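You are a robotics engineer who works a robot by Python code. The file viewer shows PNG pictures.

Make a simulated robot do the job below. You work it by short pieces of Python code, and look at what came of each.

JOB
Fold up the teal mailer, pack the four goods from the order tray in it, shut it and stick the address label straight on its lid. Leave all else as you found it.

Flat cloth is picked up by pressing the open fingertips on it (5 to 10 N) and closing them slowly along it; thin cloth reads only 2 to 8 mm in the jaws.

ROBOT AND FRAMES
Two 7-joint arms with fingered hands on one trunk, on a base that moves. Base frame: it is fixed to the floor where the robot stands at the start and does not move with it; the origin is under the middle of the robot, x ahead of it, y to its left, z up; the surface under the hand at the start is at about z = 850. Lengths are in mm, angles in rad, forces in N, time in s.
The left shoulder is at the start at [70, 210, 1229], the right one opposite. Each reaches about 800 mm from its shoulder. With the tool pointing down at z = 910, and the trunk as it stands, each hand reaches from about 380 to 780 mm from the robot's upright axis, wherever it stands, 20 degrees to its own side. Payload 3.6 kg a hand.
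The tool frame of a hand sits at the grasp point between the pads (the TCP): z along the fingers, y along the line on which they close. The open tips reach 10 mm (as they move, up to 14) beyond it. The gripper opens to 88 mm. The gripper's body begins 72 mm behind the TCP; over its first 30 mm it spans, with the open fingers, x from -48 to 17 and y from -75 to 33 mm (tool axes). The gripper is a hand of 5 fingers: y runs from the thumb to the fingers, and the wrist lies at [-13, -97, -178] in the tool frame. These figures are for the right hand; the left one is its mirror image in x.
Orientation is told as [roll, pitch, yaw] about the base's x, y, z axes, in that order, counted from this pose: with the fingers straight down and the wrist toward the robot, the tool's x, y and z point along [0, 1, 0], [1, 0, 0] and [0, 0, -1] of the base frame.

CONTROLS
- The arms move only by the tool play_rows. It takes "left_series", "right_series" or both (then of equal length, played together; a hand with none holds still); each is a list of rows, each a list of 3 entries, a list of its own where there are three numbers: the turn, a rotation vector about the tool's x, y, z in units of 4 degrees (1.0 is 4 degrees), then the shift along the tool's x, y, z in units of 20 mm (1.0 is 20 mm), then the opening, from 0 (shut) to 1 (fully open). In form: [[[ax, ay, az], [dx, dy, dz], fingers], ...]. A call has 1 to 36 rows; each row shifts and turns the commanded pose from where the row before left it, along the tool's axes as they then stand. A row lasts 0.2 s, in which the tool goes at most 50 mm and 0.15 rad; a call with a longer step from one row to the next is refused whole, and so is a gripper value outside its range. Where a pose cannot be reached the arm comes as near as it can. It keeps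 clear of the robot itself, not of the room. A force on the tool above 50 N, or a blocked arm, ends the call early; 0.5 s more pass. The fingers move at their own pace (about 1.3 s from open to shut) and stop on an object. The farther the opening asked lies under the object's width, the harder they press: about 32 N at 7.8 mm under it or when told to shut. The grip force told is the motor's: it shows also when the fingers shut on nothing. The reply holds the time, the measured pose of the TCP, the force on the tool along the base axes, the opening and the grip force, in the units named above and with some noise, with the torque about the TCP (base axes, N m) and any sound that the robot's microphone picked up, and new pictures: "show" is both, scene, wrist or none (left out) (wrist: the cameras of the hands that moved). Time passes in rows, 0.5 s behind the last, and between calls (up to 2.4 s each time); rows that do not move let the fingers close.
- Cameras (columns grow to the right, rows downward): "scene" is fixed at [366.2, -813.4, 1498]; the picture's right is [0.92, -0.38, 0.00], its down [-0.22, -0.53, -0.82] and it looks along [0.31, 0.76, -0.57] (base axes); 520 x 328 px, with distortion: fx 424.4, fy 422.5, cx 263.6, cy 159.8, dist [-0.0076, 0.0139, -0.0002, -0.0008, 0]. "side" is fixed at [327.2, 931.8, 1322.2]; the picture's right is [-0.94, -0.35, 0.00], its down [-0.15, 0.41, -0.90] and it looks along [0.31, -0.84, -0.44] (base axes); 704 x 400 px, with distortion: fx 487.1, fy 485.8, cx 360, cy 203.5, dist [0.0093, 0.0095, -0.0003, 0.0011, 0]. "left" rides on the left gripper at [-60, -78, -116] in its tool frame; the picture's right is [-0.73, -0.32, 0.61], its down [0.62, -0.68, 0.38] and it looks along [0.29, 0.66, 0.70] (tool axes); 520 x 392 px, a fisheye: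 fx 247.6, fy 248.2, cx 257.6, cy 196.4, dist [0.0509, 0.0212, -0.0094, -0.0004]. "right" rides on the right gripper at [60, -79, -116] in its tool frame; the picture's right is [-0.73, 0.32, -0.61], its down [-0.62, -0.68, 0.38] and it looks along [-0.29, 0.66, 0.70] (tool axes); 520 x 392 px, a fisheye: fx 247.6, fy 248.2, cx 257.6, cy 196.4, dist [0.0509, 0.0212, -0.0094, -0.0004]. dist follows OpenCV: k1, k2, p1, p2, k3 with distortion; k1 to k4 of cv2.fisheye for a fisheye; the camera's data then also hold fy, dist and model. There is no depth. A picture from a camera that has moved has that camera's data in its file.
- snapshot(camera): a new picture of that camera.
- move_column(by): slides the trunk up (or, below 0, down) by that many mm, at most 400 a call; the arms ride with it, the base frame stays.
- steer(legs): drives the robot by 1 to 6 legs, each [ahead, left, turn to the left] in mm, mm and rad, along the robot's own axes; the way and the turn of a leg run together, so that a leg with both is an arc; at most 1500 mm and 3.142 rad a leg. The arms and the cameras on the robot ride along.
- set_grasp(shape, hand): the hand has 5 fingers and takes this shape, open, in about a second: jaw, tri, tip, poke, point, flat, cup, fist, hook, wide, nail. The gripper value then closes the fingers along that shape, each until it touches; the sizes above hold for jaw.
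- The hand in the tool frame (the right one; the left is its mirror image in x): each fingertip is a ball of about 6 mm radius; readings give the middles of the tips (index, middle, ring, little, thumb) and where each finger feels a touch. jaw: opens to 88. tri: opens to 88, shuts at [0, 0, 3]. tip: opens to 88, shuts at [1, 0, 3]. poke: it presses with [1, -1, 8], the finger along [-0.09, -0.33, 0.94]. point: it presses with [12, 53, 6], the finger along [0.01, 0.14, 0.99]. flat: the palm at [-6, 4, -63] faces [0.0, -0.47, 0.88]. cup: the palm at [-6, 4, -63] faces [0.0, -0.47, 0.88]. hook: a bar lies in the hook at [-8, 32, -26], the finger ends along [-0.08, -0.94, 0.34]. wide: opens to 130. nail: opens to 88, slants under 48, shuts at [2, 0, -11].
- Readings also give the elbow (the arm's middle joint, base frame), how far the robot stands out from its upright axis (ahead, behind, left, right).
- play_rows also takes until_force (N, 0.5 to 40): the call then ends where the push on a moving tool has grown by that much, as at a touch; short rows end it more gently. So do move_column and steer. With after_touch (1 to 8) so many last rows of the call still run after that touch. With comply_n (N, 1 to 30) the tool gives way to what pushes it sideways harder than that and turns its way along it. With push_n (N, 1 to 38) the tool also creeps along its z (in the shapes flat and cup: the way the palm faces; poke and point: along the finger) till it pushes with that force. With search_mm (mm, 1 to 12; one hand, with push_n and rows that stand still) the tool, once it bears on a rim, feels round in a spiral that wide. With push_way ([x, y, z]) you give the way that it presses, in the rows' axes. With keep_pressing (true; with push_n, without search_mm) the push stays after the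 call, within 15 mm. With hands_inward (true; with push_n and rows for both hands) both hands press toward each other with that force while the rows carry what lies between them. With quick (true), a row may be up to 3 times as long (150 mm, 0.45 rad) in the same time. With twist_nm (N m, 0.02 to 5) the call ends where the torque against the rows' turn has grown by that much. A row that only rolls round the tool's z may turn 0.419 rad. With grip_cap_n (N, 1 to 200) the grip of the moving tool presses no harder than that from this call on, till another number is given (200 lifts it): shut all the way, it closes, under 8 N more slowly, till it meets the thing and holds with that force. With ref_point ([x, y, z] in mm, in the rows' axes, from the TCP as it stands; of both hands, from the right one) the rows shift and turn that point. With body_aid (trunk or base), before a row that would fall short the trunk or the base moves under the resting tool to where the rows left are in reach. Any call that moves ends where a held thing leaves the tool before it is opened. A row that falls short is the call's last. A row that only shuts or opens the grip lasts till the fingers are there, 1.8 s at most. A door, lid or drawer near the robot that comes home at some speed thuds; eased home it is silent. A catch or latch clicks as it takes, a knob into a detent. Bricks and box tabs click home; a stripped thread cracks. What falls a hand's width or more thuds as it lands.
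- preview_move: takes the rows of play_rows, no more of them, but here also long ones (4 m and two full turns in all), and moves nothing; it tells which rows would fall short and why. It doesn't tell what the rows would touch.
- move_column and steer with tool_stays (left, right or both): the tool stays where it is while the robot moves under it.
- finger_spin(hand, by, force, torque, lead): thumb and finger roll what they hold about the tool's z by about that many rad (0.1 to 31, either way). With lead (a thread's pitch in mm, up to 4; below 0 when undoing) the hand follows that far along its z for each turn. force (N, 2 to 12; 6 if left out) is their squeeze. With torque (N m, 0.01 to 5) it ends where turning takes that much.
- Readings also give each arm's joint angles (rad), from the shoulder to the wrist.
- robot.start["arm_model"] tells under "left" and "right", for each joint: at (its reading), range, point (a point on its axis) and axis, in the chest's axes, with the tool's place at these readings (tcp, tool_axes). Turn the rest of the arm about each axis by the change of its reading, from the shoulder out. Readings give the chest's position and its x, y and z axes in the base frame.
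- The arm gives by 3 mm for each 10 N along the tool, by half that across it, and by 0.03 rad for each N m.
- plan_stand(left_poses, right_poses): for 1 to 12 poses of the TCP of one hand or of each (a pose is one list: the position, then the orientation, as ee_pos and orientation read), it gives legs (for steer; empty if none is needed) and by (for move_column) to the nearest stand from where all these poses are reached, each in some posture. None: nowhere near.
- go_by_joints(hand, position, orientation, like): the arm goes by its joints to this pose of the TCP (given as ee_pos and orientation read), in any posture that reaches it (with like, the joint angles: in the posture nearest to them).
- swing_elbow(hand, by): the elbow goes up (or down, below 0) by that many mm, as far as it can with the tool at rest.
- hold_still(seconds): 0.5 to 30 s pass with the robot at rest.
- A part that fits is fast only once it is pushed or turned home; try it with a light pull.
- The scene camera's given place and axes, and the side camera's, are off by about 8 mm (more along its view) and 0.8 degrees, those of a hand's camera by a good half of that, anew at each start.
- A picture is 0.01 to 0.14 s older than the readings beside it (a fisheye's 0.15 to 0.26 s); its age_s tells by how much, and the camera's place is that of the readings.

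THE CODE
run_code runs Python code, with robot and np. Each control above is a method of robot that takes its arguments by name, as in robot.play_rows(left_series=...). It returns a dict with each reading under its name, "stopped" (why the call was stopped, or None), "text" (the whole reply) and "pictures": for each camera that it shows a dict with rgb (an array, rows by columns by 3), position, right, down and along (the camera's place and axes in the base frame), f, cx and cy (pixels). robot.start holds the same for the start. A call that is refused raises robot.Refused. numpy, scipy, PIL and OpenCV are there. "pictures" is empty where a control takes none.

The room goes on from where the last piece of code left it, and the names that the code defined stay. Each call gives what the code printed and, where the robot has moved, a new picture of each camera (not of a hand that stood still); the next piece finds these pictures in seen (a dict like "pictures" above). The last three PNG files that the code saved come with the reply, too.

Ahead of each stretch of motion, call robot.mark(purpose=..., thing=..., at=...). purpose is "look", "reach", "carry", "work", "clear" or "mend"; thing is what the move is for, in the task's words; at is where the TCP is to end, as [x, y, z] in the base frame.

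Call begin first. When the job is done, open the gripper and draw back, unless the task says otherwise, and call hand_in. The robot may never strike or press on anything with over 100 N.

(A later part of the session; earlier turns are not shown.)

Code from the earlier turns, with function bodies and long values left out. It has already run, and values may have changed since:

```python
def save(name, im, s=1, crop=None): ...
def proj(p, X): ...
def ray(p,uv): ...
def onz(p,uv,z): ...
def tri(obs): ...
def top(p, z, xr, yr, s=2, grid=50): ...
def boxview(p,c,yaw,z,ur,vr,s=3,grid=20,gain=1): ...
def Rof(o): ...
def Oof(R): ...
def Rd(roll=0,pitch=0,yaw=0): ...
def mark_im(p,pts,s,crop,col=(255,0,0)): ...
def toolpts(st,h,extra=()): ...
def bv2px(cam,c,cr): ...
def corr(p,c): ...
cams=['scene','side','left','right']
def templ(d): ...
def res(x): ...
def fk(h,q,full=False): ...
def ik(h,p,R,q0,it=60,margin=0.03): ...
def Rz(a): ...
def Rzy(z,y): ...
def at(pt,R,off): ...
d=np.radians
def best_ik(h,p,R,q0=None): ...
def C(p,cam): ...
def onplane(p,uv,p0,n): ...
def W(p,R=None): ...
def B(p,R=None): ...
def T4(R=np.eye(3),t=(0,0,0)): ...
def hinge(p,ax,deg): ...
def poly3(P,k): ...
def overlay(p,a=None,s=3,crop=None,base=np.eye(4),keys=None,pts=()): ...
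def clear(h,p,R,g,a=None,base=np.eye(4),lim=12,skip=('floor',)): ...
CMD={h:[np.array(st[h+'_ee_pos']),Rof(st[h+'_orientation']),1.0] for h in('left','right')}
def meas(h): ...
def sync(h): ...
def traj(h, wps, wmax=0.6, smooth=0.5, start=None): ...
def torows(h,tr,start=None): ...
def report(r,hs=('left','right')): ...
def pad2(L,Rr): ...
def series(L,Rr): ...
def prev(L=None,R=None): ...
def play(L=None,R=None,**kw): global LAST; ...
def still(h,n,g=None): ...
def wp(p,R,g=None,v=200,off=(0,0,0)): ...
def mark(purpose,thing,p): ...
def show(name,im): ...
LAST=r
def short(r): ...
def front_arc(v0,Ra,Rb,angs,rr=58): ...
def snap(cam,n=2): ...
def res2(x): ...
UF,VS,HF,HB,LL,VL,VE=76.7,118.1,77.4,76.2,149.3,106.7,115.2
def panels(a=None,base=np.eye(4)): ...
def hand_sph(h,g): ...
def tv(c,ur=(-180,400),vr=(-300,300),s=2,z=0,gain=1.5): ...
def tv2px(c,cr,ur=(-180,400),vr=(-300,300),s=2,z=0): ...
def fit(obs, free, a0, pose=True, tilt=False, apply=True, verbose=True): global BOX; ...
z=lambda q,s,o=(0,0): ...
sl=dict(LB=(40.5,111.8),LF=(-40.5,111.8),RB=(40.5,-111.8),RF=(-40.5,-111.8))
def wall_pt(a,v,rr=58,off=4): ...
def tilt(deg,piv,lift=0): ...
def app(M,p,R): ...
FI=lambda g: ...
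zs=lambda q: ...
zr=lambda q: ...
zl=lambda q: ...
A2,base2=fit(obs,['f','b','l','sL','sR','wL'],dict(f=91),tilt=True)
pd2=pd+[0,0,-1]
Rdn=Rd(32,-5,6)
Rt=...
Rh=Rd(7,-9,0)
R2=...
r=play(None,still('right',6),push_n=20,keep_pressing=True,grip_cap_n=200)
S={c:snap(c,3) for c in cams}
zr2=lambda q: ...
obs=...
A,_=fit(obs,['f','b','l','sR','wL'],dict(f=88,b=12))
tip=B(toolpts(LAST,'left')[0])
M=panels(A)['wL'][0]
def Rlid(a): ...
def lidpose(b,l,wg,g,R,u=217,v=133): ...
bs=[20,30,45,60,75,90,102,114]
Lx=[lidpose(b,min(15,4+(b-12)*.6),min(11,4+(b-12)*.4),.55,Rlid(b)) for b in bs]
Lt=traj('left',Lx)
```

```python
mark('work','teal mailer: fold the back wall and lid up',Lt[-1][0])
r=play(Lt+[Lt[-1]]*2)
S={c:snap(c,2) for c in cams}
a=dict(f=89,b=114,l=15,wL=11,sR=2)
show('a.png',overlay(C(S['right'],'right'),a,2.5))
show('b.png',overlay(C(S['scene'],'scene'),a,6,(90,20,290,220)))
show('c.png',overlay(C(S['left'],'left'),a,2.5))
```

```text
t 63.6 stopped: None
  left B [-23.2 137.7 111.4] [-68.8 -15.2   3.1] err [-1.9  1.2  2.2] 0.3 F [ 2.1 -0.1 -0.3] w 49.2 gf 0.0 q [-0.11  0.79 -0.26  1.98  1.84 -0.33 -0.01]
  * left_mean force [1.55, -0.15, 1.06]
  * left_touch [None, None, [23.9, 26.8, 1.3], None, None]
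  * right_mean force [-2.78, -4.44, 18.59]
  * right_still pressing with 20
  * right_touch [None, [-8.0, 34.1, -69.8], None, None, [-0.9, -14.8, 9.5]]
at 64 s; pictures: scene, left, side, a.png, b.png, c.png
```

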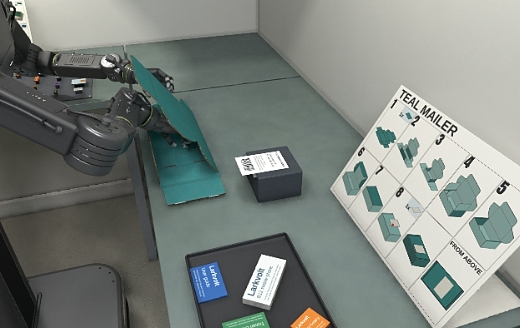

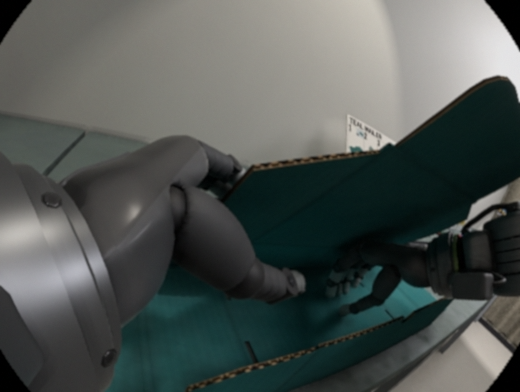

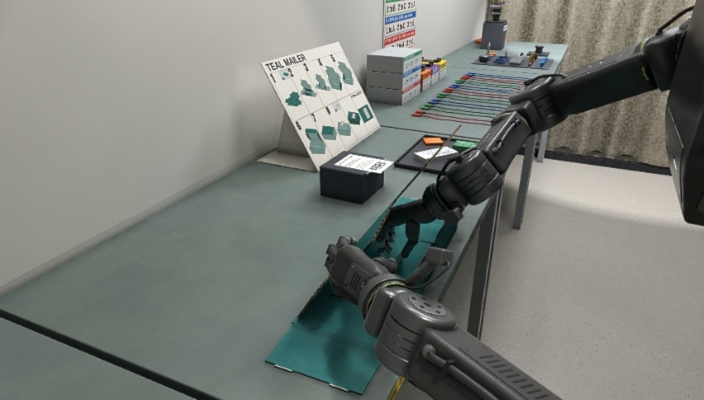

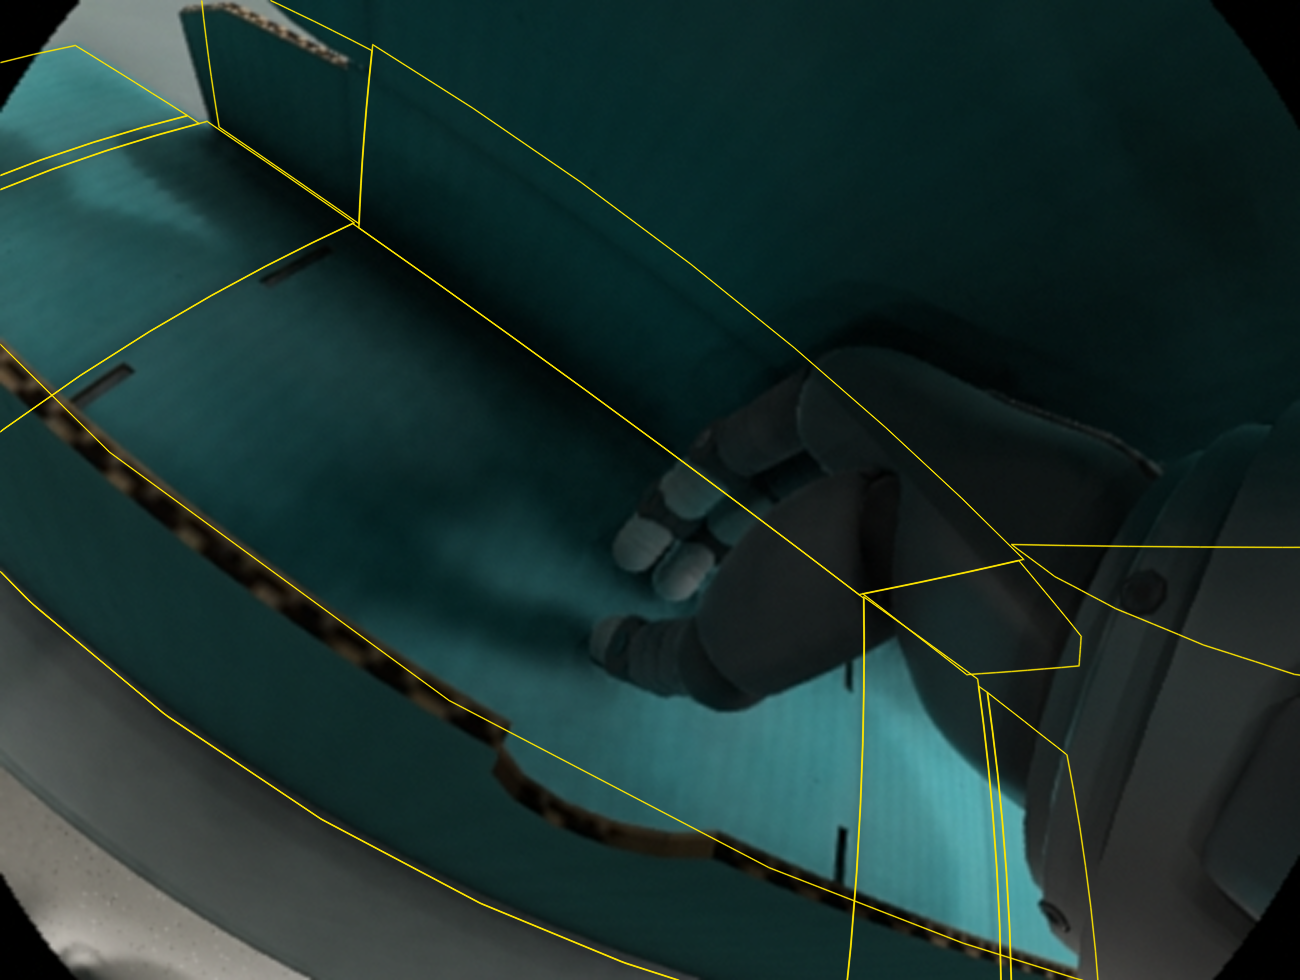

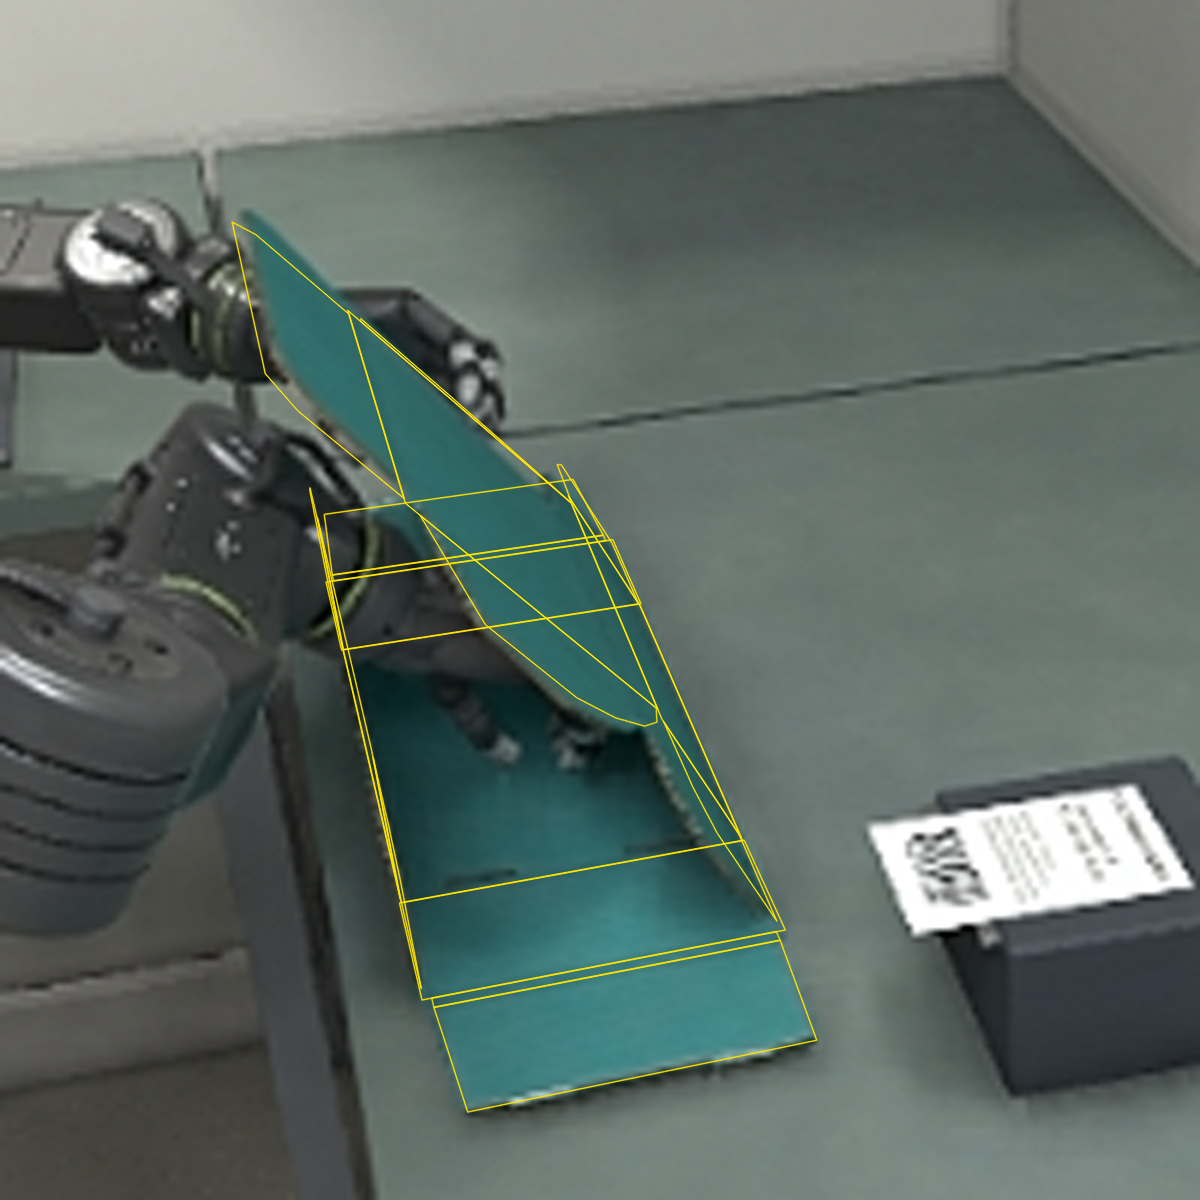

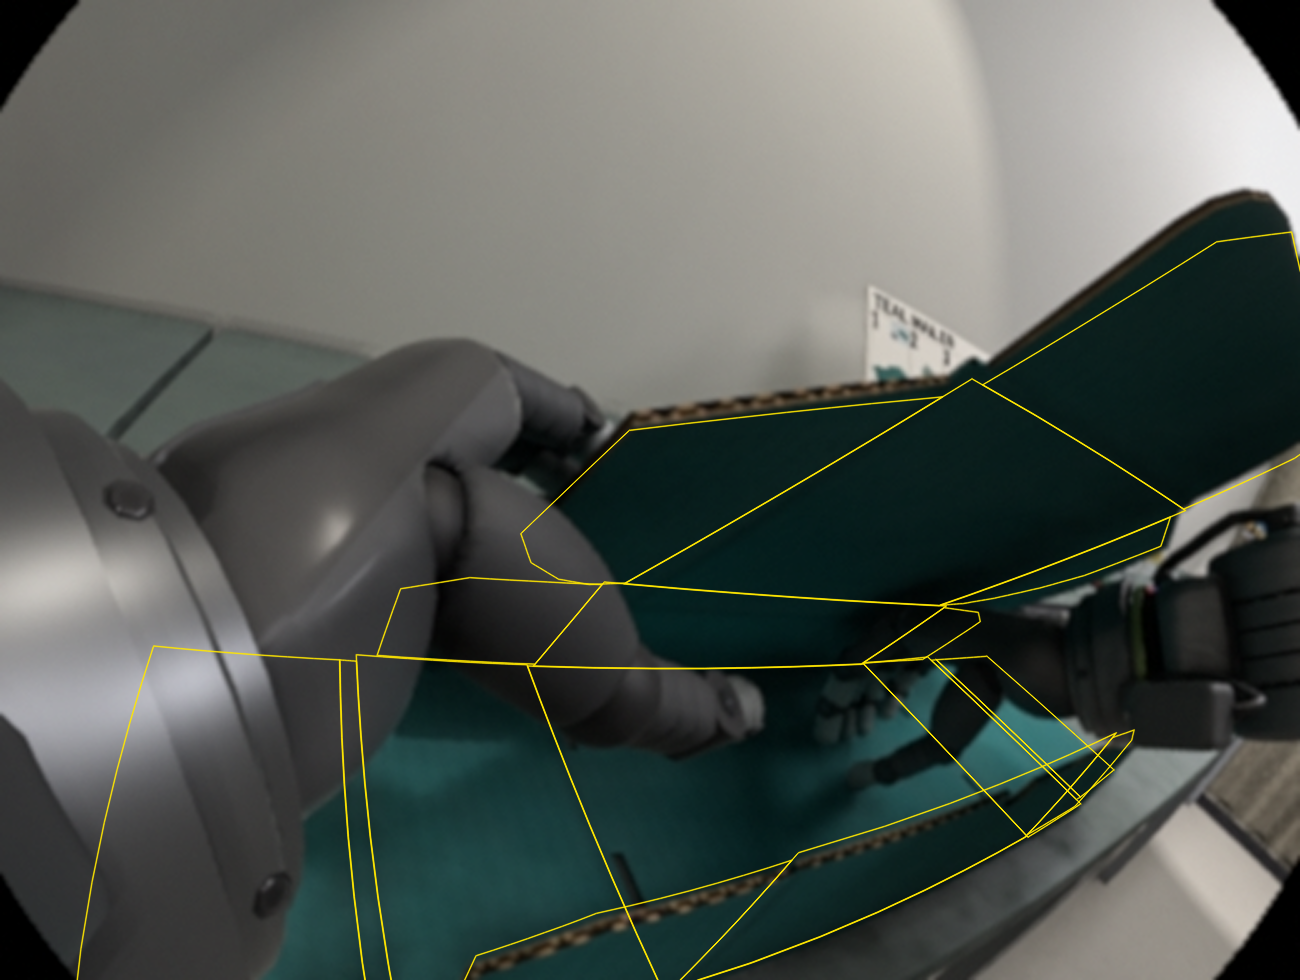

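```python
def handgap(pl,Rl,gl,pr,Rr,gr):
    a,la=hand_sph('left',gl);b,lb=hand_sph('right',gr);X=a[:,:3]@Rl.T+pl;Y=b[:,:3]@Rr.T+pr
    D=np.linalg.norm(X[:,None]-Y[None],axis=2)-a[:,3:]-b[:,3];i,j=np.unravel_index(D.argmin(),D.shape);return la[i],lb[j],round(D.min())
def low(h,p,R,g):
    Sx,_=hand_sph(h,g);return round(((Sx[:,:3]@R.T+p)[:,2]-Sx[:,3]).min())
def earpt(phi,s,fb,rho=48,w=42,off=8):
    # s: +1 left, -1 right; fb: +1 back, -1 front
    e=np.array([-fb*np.sin(d(phi)),s*np.cos(d(phi)),0]);n=np.array([fb*np.cos(d(phi)),s*np.sin(d(phi)),0])
    return np.array([fb*UF,s*VE,w])+rho*e+off*n
def Rear(phi,s=1):
    f=np.clip(phi/120,0,1);yw=d(12+18*f);dn=d(33+10*f)
    return Rzy((np.sin(yw)*np.cos(dn),-s*np.cos(yw)*np.cos(dn),-np.sin(dn)),(np.cos(yw),s*np.sin(yw),0))
ge=.55
Lw=[lidpose(100,8,4,.55,Rlid(100)),lidpose(84,0,0,.6,Rlid(88),v=142),wp((96,172,75),Rear(0),ge,110,FI(ge)),wp(earpt(-4,1,1,48,44),Rear(0),ge,90,FI(ge))]
Lt=traj('left',Lw)
pr,Rr=B(*meas('right'))
for p,R,g in Lt: print(B(p).round(0),clear('left',*B(p,R),g,dict(f=87,b=92),lim=10,skip=()))
phis=[10,25,40,55,70,85,100,110,119]
Le=[wp(earpt(f,1,1,48,44,7),Rear(f),ge,60,FI(ge)) for f in phis]
for f,w_ in zip(phis,Le):
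    p,R=B(w_[0],w_[1]);print(f,clear('left',p,R,ge,dict(f=87,b=92,ebL=f),lim=12,skip=()),low('left',p,R,ge),handgap(p,R,ge,pr,Rr,.16))
r=prev(Lt+traj('left',Le,start=Lt[-1]))
```

```text
[-14. 136. 113.] {}
[ -2. 135. 120.] {}
[ 11. 134. 127.] {}
[ 24. 134. 132.] {'wL': ('index', 3.5)}
[ 39. 136. 134.] {'wL': ('middle', -8.3)}
[ 53. 138. 136.] {'wL': ('ring', 0.7)}
[ 64. 141. 134.] {}
[ 66. 149. 118.] {}
[ 66. 158.  99.] {}
[ 66. 166.  81.] {'ebL': ('ring', 9.8)}
[ 63. 167.  64.] {'ebL': ('ring', 7.0)}
[ 60. 164.  50.] {'ebL': ('ring', 3.0)}
[ 58. 161.  41.] {'ebL': ('ring', 0.5)}
10 {'ebL': ('ring', -1.3)} 13 ('thumb', 'index', 159)
25 {'ebL': ('index', 0.4)} 14 ('cam', 'cam', 150)
40 {'ebL': ('index', 0.2)} 14 ('cam', 'cam', 135)
55 {'ebL': ('index', -0.1)} 15 ('cam', 'cam', 118)
70 {'ebL': ('index', -0.5)} 16 ('cam', 'cam', 100)
85 {'efL': ('palm', 4.0), 'ebL': ('index', -0.9)} 17 ('cam', 'cam', 81)
100 {'efL': ('palm', -2.6), 'ebL': ('index', -1.3)} 18 ('cam', 'cam', 63)
110 {'efL': ('palm', -2.4), 'ebL': ('index', -1.5)} 18 ('cam', 'cam', 52)
119 {'efL': ('palm', -1.6), 'ebL': ('index', -1.8)} 19 ('cam', 'cam', 43)
preview 24 0 every row is in reach
left fingertips at the last pose, as now bent (base frame): [[575.0, 333.0, 896.0], [570.0, 342.0, 886.0], [566.0, 353.0, 878.0], [560.0, 368.0, 875.0], [519.0, 309.0, 892.0]]
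at 64 s; pictures: scene, side
```

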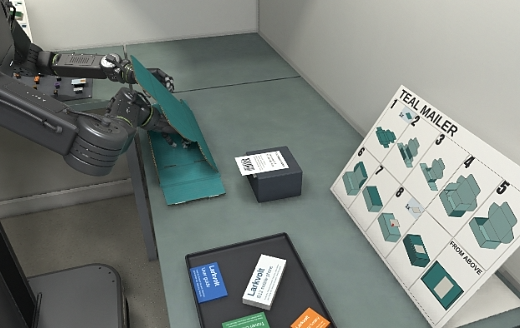

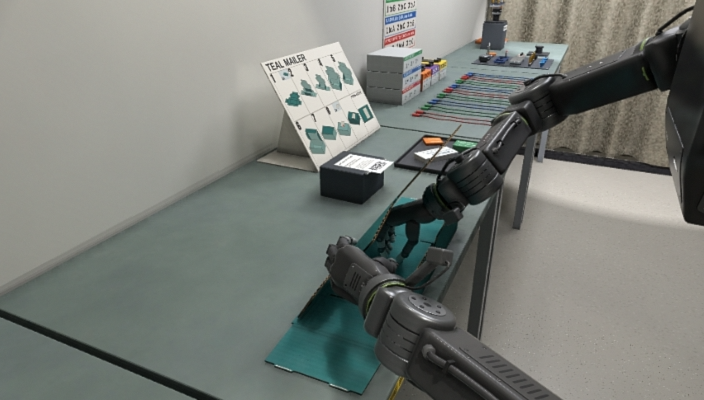

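```python
mark('reach','teal mailer: back left ear',Lt[-1][0])
r=play(Lt)
S={c:snap(c,2) for c in cams}
a=dict(f=87,b=92,l=0,wL=0,sR=2)
show('a.png',overlay(C(S['right'],'right'),a,2.5))
show('b.png',overlay(C(S['scene'],'scene'),a,6,(90,20,290,220)))
show('c.png',overlay(C(S['left'],'left'),a,2.5))
```

```text
t 66.7 stopped: None
  left B [ 63.5 165.4  56.5] [-57.5  -4.1  12.1] err [ 5.8  4.4 15.3] 4.2 F [22.5  5.6 29.3] w 58.6 gf 0.1 q [ 0.26  0.85 -0.58  1.74  1.04 -0.33  0.94]
  * left_touch [None, [6.9, 52.9, 9.1], [18.2, 53.4, 0.8], None, None]
  * right_still pressing with 20
  * right_touch [None, None, None, None, [-2.1, -16.2, 9.2]]
at 67 s; pictures: scene, left, side, a.png, b.png, c.png
```

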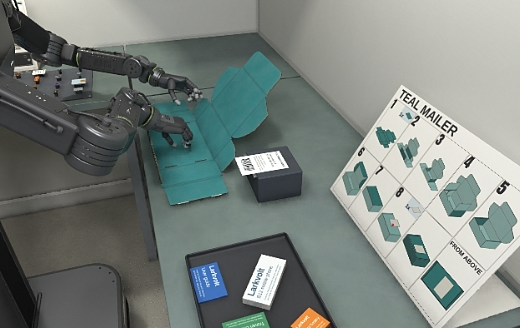

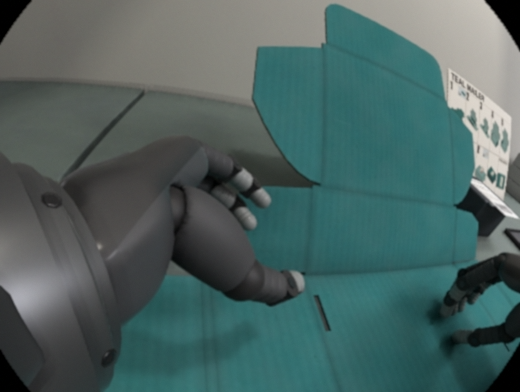

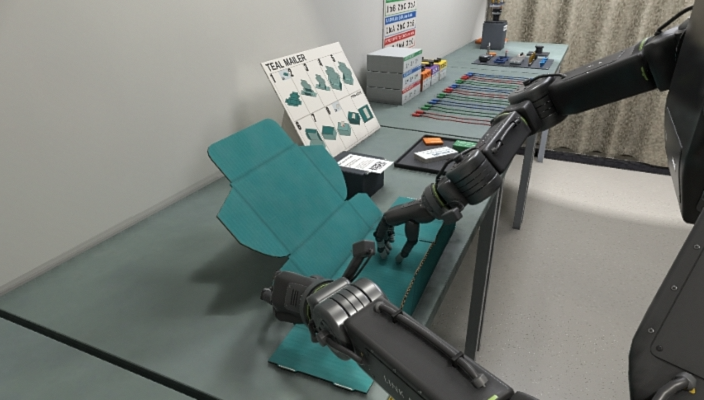

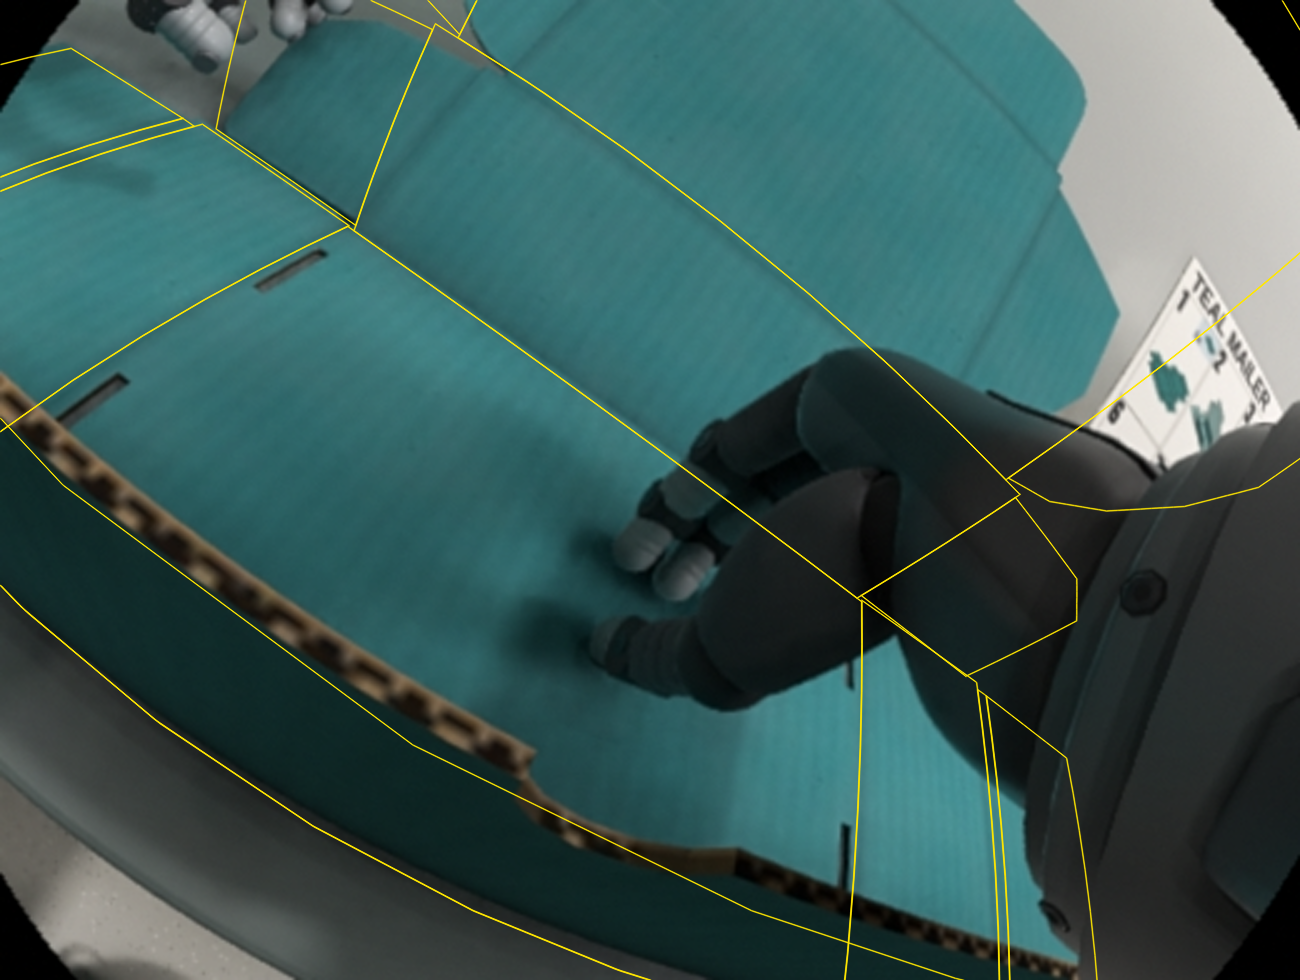

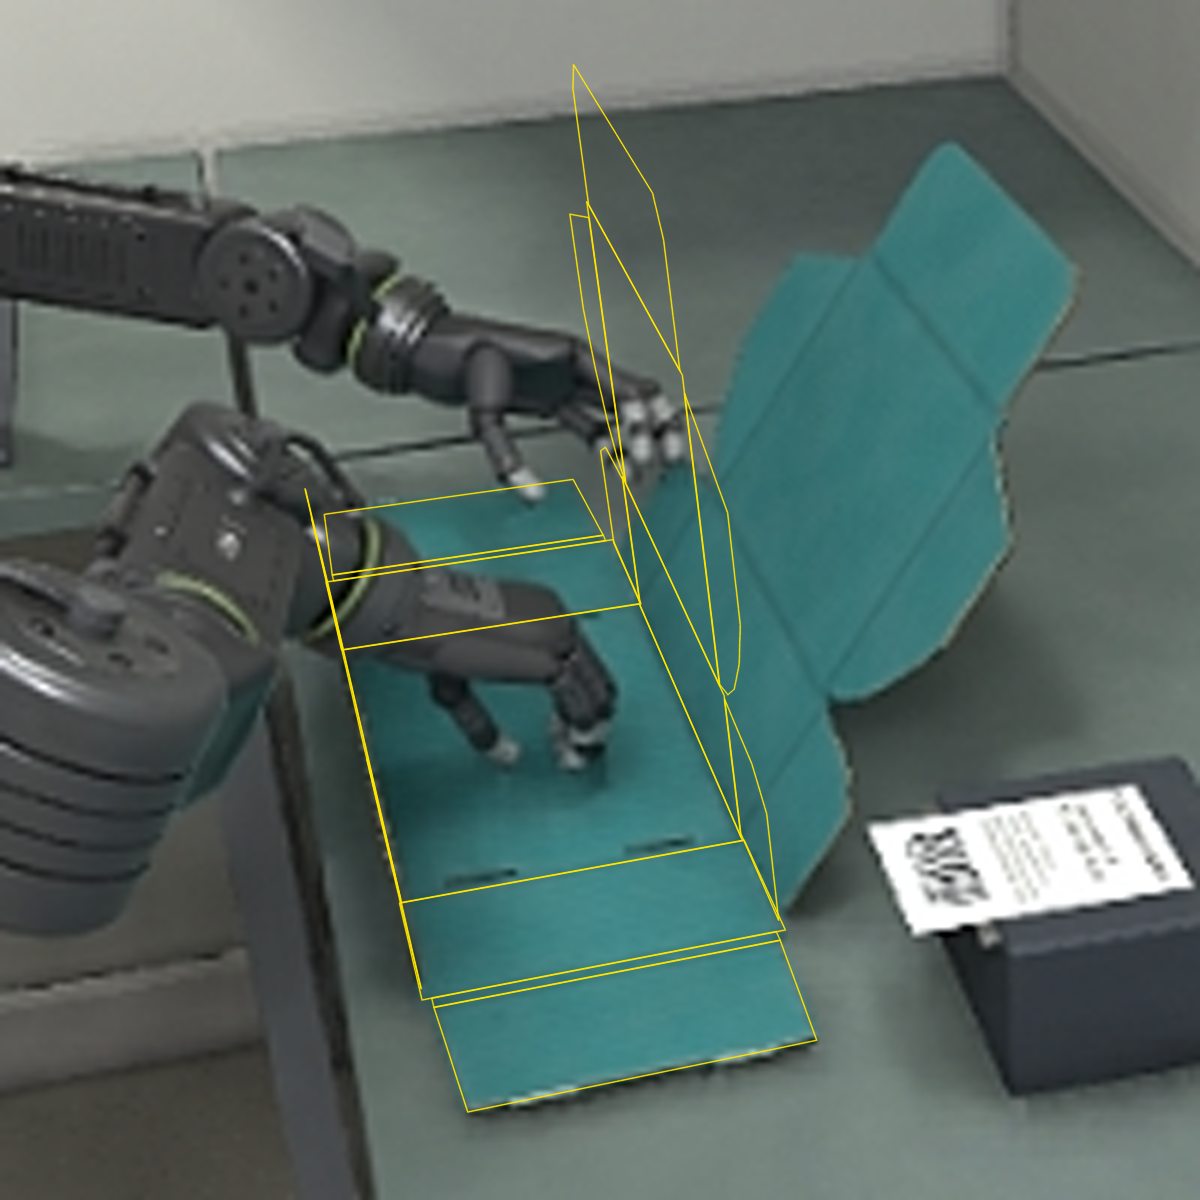

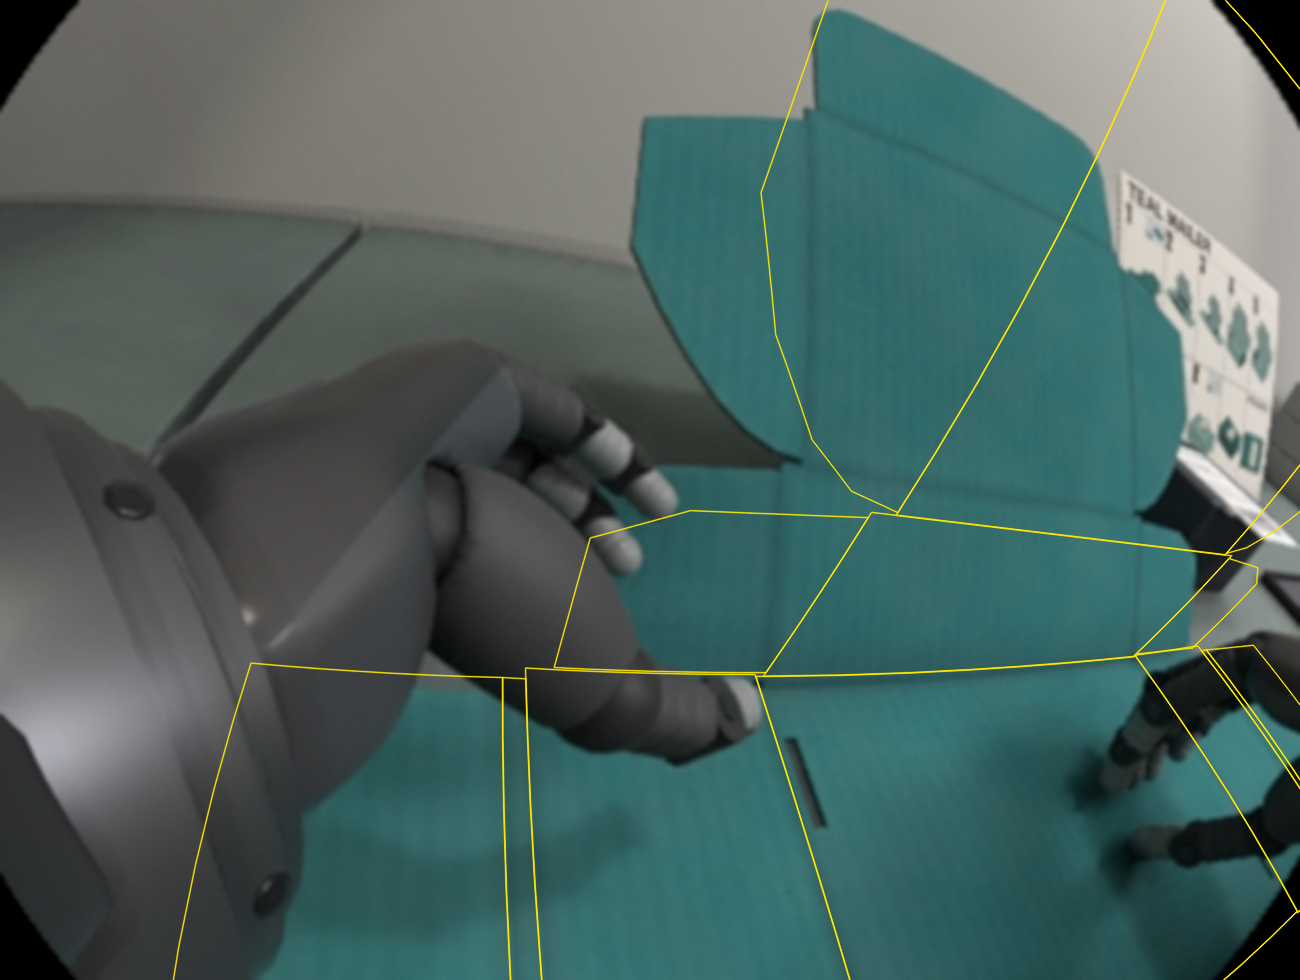

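```python
r=robot.hold_still(seconds=0.5);LAST=r;report(r);print(r['left_fingertips'])
S={c:snap(c,3) for c in cams}
zs2=lambda q:z(q,6,(90,20))
obs=[('scene','floor',sl['RB'],zs2((659,846))),('scene','floor',sl['RF'],zs2((481,878))),('scene','lid',(302.2,106.7),zs2((868,256))),('scene','lid',(152.9,-106.7),zs2((829,697))),('scene','wL',(271.9,175),zs2((796,255))),
('right','floor',sl['LB'],zr2((291,270))),('right','lid',(152.9,106.7),zr2((503,70))),('right','front',(-UF-HF,10.5),zr2((533,752))),('left','lid',(152.9,106.7),zr2((800,461))),('left','lid',(302.2,106.7),zr2((806,109))),('left','wL',(271.9,175),zr2((645,118))),('left','floor',sl['LB'],zr2((806,783)))]
A,_=fit(obs,['f','b','l','wL'],dict(f=88,b=55),apply=False)
print(B(toolpts(LAST,'left')), poly3(panels(A),'ebL').round(0))
show('a.png',overlay(C(S['left'],'left'),A,2.5));show('b.png',overlay(C(S['scene'],'scene'),A,6,(90,20,290,220)))
```

```text
t 67.8 stopped: None
  left B [ 63.5 165.4  52.2] [-57.1  -3.7  11.7] err [ 5.8  4.4 11. ] 3.7 F [20.9  4.8 20.4] w 47.9 gf 0.0 q [ 0.26  0.85 -0.59  1.74  1.04 -0.33  0.93]
  right B [  0.6 -22.5  12.8] [ 7.  -8.7  0.1] err [ 2.3  0.3 -1.2] 0.3 F [-1.8 -5.9 19.6] w 14.3 gf 0.1 q [ 1.04  0.49 -1.66  1.9   0.19 -1.27  1.66]
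  * left_mean force [20.92, 3.01, 20.66]
  * left_touch [None, None, [21.3, 57.9, 1.1], None, None]
  * right_mean force [-2.58, -4.51, 18.56]
  * right_still pressing with 20
  * right_touch [None, None, None, None, [-1.5, -14.5, 10.1]]
[[-5.6, 30.2, 3.4], [9.3, 28.7, 4.0], [20.5, 53.3, -4.0], [35.8, 32.5, -10.6], [0.0, -30.6, 1.6]]
shift [-4.1  0.8 -0.   0.   0.   1.8] {'f': 93.1, 'b': 50.0, 'l': -9.1, 'wL': -3.5} res [-0.1 -0.2 -0.1  0.4  7.6  6.   0.1 -0.1  7.1  6.1 -5.4  3.1 -2.9  3.2 -0.1 -0.  10.5 -6.8 -0.3 -2.9 -0.6 -1.2  8.  -5.8]
[[ 94.07 165.7   57.01]
 [ 91.88 172.99  44.1 ]
 [113.63 190.58  40.65]
 [ 91.08 200.04  30.05]
 [ 33.98 157.86  49.35]] [[ 78. 115.   2.]
 [ 78. 187.   2.]
 [114. 187.  45.]
 [122. 165.  54.]
 [124. 115.  57.]]
at 68 s; pictures: scene, left, side, a.png, b.png
```

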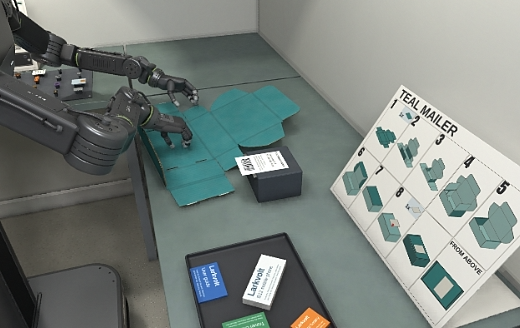

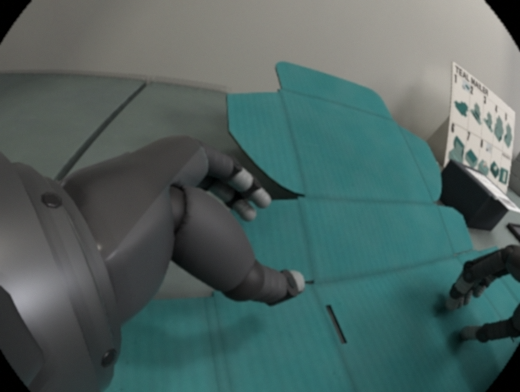

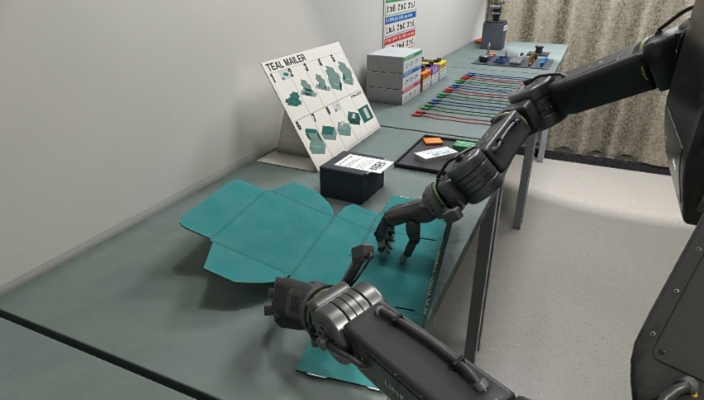

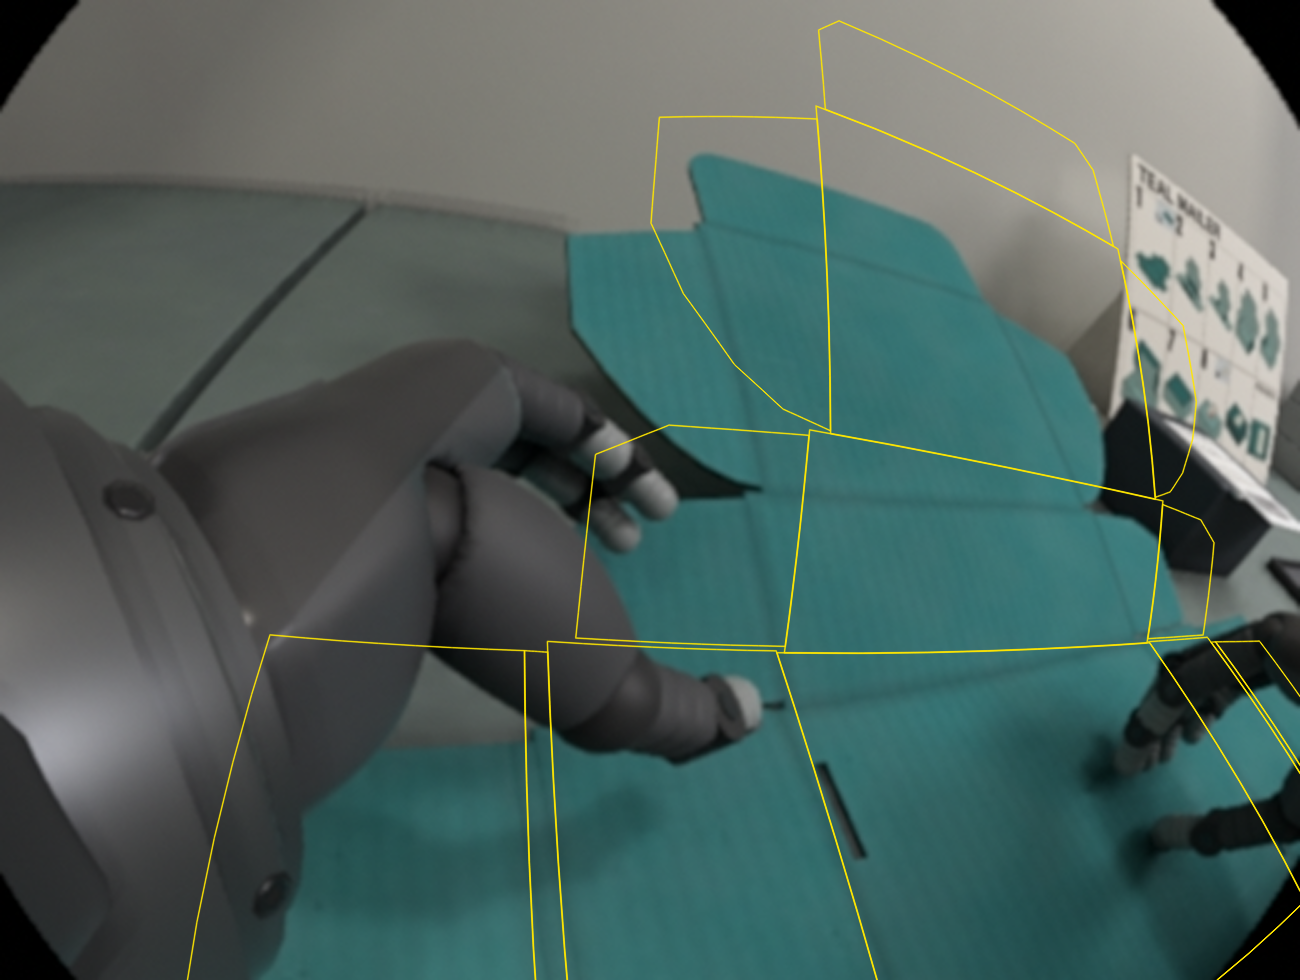

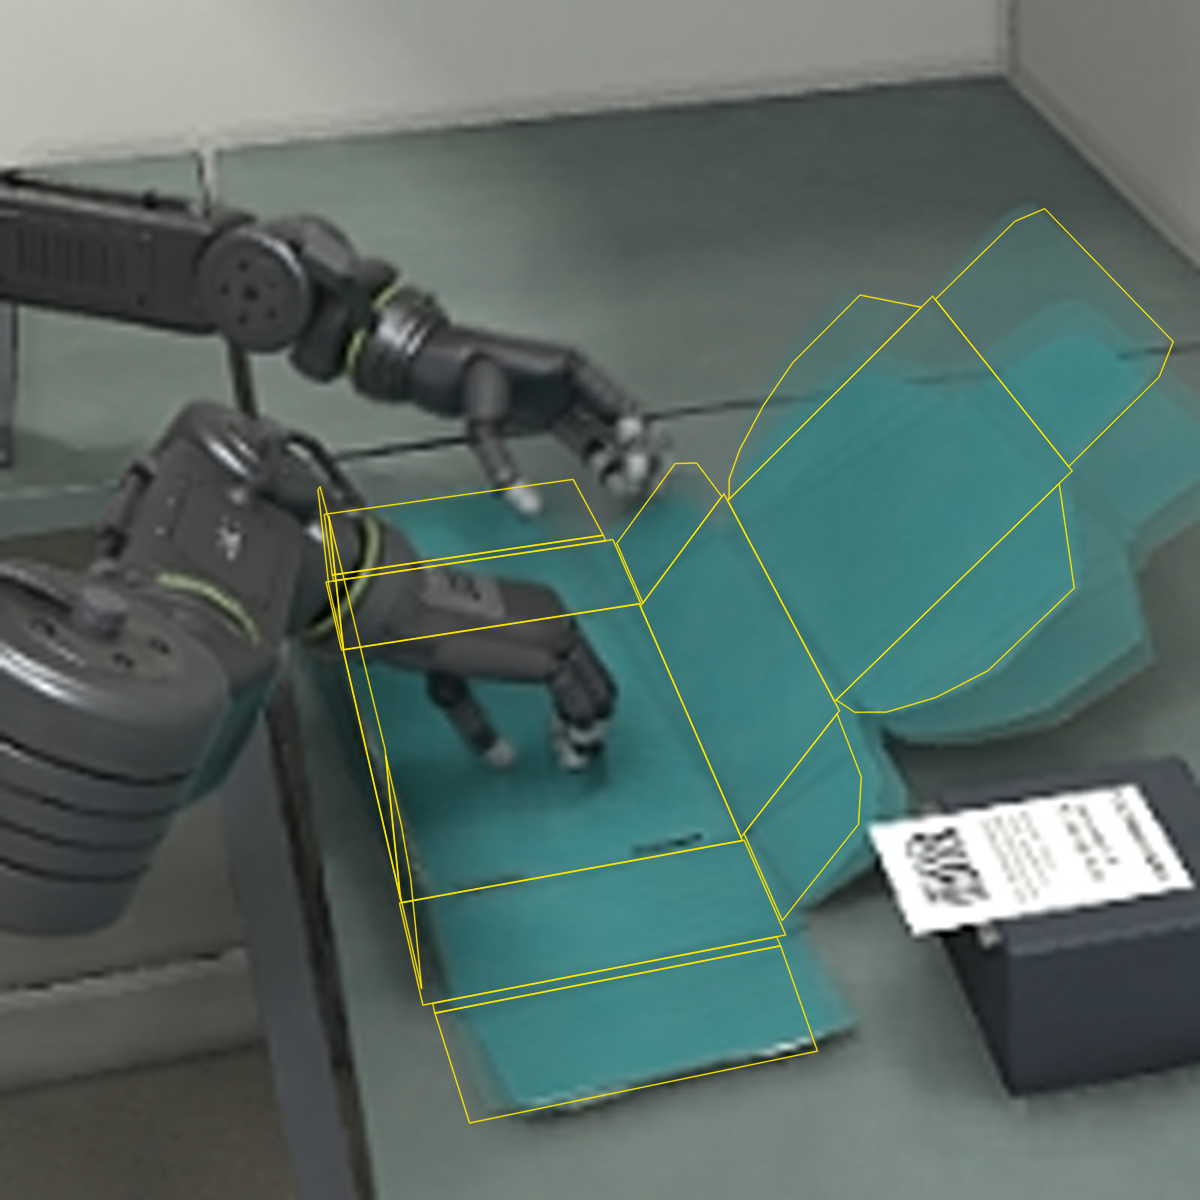

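```python
r=robot.hold_still(seconds=0.5);LAST=r;report(r);print(r['left_fingertips'])
S={c:snap(c,3) for c in cams}
save('a.png',S['left']['rgb'],2.5);save('b.png',S['scene']['rgb'],6,(130,50,330,220));save('c.png',S['right']['rgb'],2.5)
```

```text
t 68.7 stopped: None
  left B [ 59.6 171.8  43.3] [-56.4  -1.4  12.5] err [ 1.8 10.8  2.1] 1.6 F [3.8 5.7 1.7] w 48.0 gf 0.0 q [ 0.25  0.84 -0.58  1.74  1.02 -0.37  0.96]
  right B [ -0.6 -20.1  11.5] [ 6.8 -8.4  0.4] err [ 1.1  2.7 -2.5] 0.7 F [-0.5  0.4  7.9] w 14.5 gf 0.1 q [ 1.04  0.5  -1.66  1.9   0.21 -1.27  1.66]
  * left_mean force [13.31, 13.31, 4.17]
  * right_mean force [-4.28, -6.65, 19.3]
  * right_still pressing with 20
  * right_touch [None, None, None, None, [-3.4, -15.7, 9.3]]
[[-5.6, 30.2, 3.4], [9.3, 30.1, 2.6], [30.3, 32.0, 0.2], [34.5, 27.4, -10.3], [0.0, -30.6, 1.6]]
at 69 s; pictures: scene, left, side, a.png, b.png, c.png
```

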